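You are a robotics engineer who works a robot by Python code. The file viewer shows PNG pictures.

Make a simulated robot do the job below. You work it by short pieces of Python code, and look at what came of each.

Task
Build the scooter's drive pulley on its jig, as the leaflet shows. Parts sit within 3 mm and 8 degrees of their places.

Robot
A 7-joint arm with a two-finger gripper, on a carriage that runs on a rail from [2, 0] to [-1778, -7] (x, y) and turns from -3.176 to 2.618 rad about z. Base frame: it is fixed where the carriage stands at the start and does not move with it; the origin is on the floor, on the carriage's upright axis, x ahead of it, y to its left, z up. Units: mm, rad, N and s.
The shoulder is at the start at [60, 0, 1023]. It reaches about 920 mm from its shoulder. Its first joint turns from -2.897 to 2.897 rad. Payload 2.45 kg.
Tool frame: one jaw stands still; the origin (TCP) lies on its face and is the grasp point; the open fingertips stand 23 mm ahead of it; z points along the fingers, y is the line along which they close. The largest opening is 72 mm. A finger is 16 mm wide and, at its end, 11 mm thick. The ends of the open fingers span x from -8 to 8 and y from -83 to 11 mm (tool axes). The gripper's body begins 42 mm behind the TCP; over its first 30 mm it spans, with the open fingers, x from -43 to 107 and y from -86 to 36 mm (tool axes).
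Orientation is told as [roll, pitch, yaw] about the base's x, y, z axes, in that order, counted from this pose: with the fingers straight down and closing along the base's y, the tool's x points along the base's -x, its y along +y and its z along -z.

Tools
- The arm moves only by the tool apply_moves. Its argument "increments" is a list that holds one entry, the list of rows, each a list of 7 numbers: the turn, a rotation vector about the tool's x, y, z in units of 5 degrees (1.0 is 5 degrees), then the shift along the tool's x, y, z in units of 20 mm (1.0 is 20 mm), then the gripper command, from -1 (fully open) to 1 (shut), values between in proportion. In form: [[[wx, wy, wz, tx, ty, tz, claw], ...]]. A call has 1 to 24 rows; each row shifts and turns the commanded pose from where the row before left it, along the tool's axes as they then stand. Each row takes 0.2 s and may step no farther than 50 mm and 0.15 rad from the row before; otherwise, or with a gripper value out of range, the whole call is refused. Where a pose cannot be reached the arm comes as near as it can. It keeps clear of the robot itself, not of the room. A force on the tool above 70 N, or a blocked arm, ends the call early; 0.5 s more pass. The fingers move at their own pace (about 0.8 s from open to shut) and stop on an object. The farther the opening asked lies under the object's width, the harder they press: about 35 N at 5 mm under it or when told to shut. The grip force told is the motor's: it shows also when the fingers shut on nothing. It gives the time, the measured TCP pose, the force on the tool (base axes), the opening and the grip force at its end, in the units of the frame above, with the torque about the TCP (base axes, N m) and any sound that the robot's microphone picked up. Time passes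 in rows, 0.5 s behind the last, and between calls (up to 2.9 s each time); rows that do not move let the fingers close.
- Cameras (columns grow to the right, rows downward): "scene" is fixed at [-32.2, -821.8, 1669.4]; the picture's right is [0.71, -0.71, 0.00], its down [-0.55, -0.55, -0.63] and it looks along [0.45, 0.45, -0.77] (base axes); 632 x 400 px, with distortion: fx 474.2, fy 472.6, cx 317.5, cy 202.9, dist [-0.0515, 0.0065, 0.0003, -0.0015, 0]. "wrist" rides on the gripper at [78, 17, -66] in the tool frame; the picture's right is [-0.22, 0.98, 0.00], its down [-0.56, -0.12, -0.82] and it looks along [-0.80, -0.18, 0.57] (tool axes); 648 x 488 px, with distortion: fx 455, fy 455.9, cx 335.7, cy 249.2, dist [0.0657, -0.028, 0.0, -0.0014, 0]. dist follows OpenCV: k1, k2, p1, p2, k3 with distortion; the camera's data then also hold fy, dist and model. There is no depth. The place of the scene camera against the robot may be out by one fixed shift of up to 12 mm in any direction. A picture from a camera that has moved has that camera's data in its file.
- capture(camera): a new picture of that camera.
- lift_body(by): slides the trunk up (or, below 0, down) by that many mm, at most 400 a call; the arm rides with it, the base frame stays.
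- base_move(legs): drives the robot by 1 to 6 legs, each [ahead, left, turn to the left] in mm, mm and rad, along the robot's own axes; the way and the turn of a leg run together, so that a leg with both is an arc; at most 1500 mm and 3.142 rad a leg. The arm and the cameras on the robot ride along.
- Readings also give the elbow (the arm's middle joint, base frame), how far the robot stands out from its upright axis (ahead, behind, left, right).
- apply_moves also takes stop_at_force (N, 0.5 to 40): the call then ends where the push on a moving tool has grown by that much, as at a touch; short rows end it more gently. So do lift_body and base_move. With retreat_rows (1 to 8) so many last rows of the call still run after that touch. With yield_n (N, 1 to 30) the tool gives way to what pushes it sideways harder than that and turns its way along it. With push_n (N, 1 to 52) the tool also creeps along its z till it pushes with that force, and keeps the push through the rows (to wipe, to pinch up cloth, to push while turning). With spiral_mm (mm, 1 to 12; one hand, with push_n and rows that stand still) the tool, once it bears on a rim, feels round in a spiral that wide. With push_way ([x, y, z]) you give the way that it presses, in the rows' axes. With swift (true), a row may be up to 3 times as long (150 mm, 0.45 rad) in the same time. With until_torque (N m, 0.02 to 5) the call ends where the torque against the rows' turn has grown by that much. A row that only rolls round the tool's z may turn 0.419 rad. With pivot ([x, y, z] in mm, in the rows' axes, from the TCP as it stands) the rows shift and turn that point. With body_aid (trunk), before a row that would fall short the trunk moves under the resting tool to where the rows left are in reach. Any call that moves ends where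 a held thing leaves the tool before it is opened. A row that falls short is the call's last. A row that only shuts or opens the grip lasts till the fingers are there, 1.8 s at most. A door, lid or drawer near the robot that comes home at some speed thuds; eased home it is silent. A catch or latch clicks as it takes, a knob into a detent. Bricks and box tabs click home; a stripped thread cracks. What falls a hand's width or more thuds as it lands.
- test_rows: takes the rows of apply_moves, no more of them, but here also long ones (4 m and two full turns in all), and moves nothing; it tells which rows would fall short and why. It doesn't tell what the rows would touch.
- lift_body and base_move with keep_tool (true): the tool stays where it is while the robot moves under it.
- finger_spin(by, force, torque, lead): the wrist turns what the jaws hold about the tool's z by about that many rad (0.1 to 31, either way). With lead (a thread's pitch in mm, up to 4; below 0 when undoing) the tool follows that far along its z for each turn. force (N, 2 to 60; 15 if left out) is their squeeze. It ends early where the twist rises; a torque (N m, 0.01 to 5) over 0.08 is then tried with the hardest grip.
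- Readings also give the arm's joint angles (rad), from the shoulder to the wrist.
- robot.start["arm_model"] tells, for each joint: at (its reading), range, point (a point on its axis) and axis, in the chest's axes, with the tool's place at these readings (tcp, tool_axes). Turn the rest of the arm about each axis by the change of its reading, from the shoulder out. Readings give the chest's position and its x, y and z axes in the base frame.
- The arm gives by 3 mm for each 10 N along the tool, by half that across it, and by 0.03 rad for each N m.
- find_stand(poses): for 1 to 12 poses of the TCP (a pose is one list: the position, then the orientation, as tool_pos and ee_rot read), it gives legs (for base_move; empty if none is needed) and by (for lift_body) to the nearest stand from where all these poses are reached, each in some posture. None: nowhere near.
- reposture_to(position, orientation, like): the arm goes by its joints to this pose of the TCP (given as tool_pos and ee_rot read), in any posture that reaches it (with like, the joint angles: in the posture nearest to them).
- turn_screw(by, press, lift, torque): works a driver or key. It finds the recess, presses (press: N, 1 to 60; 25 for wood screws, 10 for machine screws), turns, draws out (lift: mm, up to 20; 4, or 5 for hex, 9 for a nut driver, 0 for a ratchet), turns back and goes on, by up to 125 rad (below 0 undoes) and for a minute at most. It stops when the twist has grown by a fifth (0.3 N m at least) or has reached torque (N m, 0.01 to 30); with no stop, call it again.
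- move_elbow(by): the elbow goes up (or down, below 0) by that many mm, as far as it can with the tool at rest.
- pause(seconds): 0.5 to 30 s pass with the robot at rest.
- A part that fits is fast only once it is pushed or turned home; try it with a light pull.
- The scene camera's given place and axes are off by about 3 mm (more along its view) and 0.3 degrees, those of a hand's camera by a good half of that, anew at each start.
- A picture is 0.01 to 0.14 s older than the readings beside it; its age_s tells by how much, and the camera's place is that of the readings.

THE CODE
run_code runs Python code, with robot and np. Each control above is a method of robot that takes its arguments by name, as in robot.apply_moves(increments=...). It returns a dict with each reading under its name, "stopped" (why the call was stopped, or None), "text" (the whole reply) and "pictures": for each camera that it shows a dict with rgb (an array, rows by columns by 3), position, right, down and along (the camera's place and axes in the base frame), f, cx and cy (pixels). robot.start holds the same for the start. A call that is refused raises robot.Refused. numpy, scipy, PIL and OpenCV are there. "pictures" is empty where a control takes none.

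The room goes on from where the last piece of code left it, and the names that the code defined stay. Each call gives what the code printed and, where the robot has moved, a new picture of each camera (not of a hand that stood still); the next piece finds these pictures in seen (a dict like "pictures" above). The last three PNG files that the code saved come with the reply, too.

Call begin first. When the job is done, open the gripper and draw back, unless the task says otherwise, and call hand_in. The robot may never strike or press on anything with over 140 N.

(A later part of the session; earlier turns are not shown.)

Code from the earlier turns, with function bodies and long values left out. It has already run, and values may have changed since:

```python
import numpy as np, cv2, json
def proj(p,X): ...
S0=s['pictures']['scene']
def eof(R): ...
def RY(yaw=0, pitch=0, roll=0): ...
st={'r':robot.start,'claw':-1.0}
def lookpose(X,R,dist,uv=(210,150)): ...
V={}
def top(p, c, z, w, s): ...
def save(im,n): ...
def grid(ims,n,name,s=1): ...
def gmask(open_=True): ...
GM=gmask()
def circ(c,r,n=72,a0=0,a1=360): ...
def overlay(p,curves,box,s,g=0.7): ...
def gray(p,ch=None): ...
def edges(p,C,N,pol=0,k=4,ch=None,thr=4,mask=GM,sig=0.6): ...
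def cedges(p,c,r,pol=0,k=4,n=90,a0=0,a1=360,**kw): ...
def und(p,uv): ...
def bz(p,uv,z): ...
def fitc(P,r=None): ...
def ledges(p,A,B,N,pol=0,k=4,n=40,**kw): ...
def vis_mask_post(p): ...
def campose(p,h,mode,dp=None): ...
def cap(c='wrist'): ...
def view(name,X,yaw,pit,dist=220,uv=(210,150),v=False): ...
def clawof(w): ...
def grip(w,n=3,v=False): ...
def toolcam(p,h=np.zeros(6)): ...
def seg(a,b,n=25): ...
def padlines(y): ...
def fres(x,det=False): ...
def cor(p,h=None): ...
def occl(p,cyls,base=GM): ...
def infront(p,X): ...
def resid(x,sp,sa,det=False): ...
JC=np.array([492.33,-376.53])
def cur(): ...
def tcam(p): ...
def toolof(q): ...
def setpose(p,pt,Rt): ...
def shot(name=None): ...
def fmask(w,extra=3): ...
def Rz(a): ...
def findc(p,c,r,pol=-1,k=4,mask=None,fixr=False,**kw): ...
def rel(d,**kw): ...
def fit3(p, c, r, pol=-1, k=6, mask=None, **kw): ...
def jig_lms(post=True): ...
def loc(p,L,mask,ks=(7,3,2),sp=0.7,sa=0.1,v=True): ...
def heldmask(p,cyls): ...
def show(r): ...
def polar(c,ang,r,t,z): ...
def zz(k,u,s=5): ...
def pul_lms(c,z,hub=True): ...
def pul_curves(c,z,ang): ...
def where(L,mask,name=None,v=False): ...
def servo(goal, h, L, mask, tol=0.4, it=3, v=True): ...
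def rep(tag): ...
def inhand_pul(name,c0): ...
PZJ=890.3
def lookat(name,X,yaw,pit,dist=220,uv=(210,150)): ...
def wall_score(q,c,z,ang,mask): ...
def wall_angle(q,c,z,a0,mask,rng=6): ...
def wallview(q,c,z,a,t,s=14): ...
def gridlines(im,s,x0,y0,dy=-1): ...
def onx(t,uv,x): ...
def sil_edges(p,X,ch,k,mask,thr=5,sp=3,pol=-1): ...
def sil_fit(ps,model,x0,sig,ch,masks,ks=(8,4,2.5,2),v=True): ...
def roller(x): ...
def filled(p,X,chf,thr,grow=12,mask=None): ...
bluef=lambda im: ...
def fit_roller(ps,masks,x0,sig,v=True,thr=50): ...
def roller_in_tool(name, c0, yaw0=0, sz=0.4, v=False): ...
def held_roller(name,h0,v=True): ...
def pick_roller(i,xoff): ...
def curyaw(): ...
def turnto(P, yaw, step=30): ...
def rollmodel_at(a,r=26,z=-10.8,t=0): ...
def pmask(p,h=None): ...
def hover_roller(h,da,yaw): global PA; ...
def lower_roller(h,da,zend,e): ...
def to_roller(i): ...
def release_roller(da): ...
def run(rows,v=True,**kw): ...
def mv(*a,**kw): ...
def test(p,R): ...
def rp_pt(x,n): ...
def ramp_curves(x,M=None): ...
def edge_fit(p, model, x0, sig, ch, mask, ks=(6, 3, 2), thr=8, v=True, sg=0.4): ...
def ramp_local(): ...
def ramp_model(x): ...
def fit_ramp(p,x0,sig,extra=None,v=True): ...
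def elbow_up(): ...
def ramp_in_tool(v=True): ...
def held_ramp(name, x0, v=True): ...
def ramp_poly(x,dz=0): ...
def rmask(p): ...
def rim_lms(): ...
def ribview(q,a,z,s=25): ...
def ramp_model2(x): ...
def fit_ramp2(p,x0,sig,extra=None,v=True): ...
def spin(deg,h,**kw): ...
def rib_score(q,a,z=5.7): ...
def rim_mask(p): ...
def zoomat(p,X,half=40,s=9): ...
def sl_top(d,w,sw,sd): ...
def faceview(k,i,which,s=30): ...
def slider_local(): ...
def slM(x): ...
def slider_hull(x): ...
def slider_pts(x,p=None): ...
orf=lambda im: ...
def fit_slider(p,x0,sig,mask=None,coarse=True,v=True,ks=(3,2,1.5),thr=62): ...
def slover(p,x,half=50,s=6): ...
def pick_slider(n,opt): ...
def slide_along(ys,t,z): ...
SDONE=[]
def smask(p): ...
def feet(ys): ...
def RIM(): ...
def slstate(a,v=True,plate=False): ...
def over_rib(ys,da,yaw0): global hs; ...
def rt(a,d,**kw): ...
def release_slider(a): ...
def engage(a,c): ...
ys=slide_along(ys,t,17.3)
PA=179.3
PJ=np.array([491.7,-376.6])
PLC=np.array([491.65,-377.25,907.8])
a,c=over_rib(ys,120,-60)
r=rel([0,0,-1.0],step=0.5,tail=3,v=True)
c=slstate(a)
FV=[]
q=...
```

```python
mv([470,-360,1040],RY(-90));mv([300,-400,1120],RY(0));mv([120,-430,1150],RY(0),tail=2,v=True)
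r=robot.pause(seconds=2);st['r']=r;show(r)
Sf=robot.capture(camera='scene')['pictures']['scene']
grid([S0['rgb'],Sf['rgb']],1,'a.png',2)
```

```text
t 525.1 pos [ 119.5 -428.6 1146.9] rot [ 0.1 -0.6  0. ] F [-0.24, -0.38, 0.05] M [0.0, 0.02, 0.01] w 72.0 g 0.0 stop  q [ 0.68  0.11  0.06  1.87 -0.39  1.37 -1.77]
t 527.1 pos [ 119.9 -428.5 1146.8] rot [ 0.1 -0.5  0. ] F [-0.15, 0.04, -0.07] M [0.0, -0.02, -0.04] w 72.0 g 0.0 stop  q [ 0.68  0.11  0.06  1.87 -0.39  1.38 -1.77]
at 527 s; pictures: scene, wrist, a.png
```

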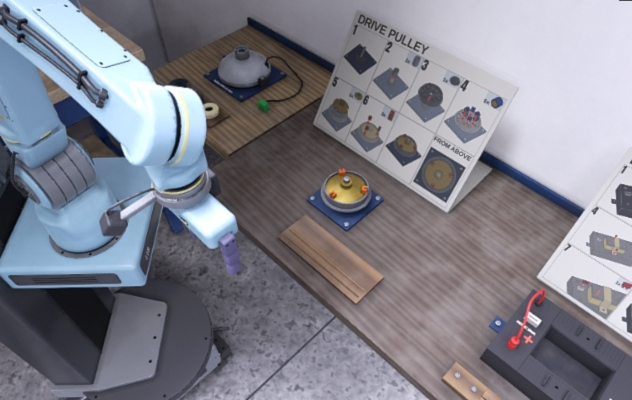

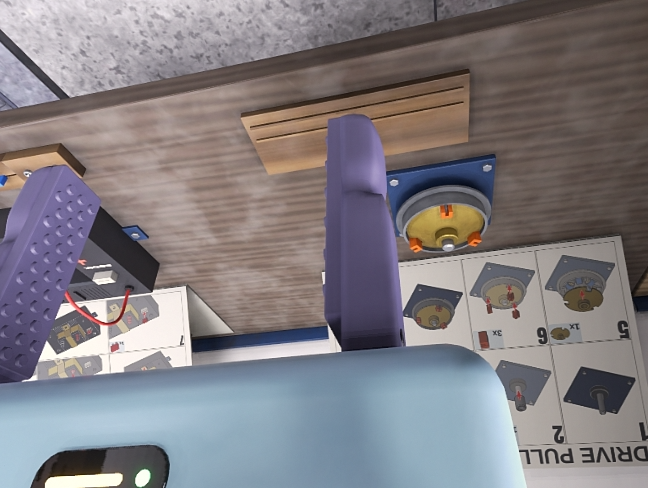

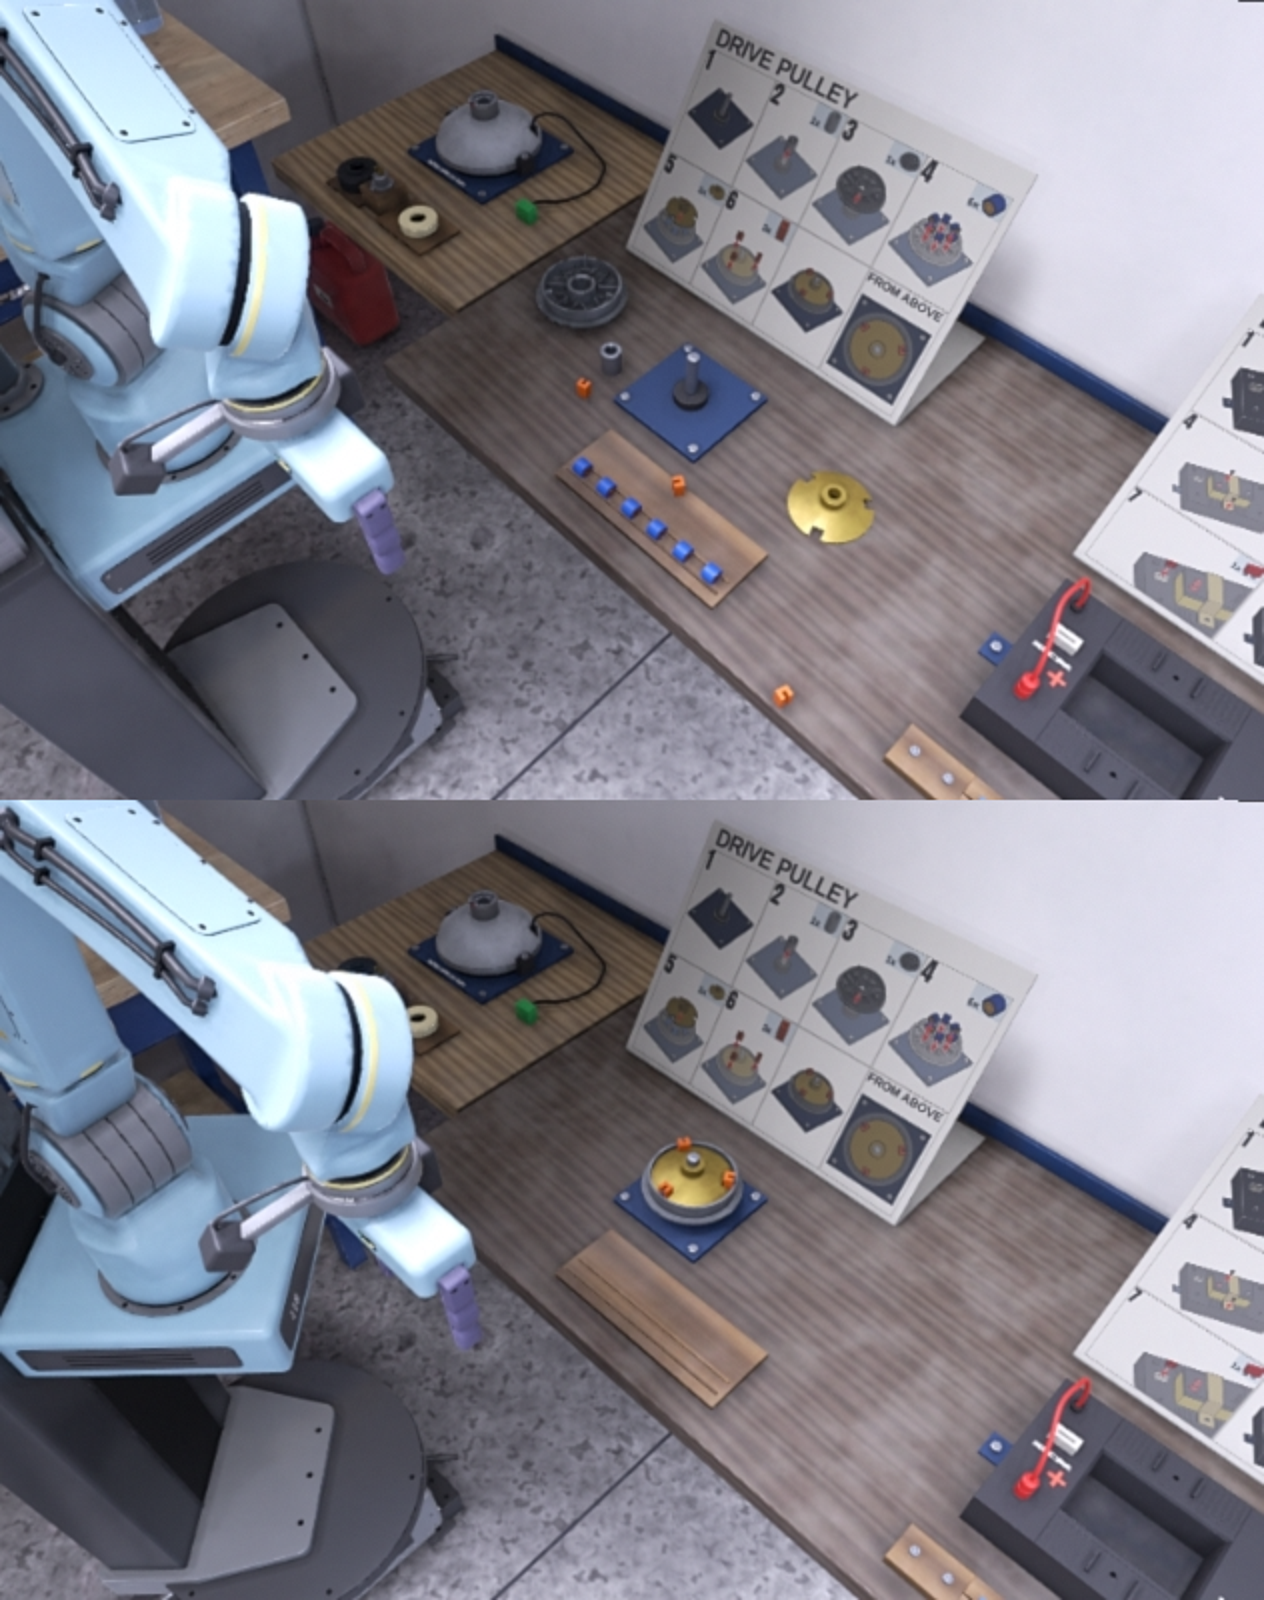

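Request:
hand_in()

```text
Handed in.
```

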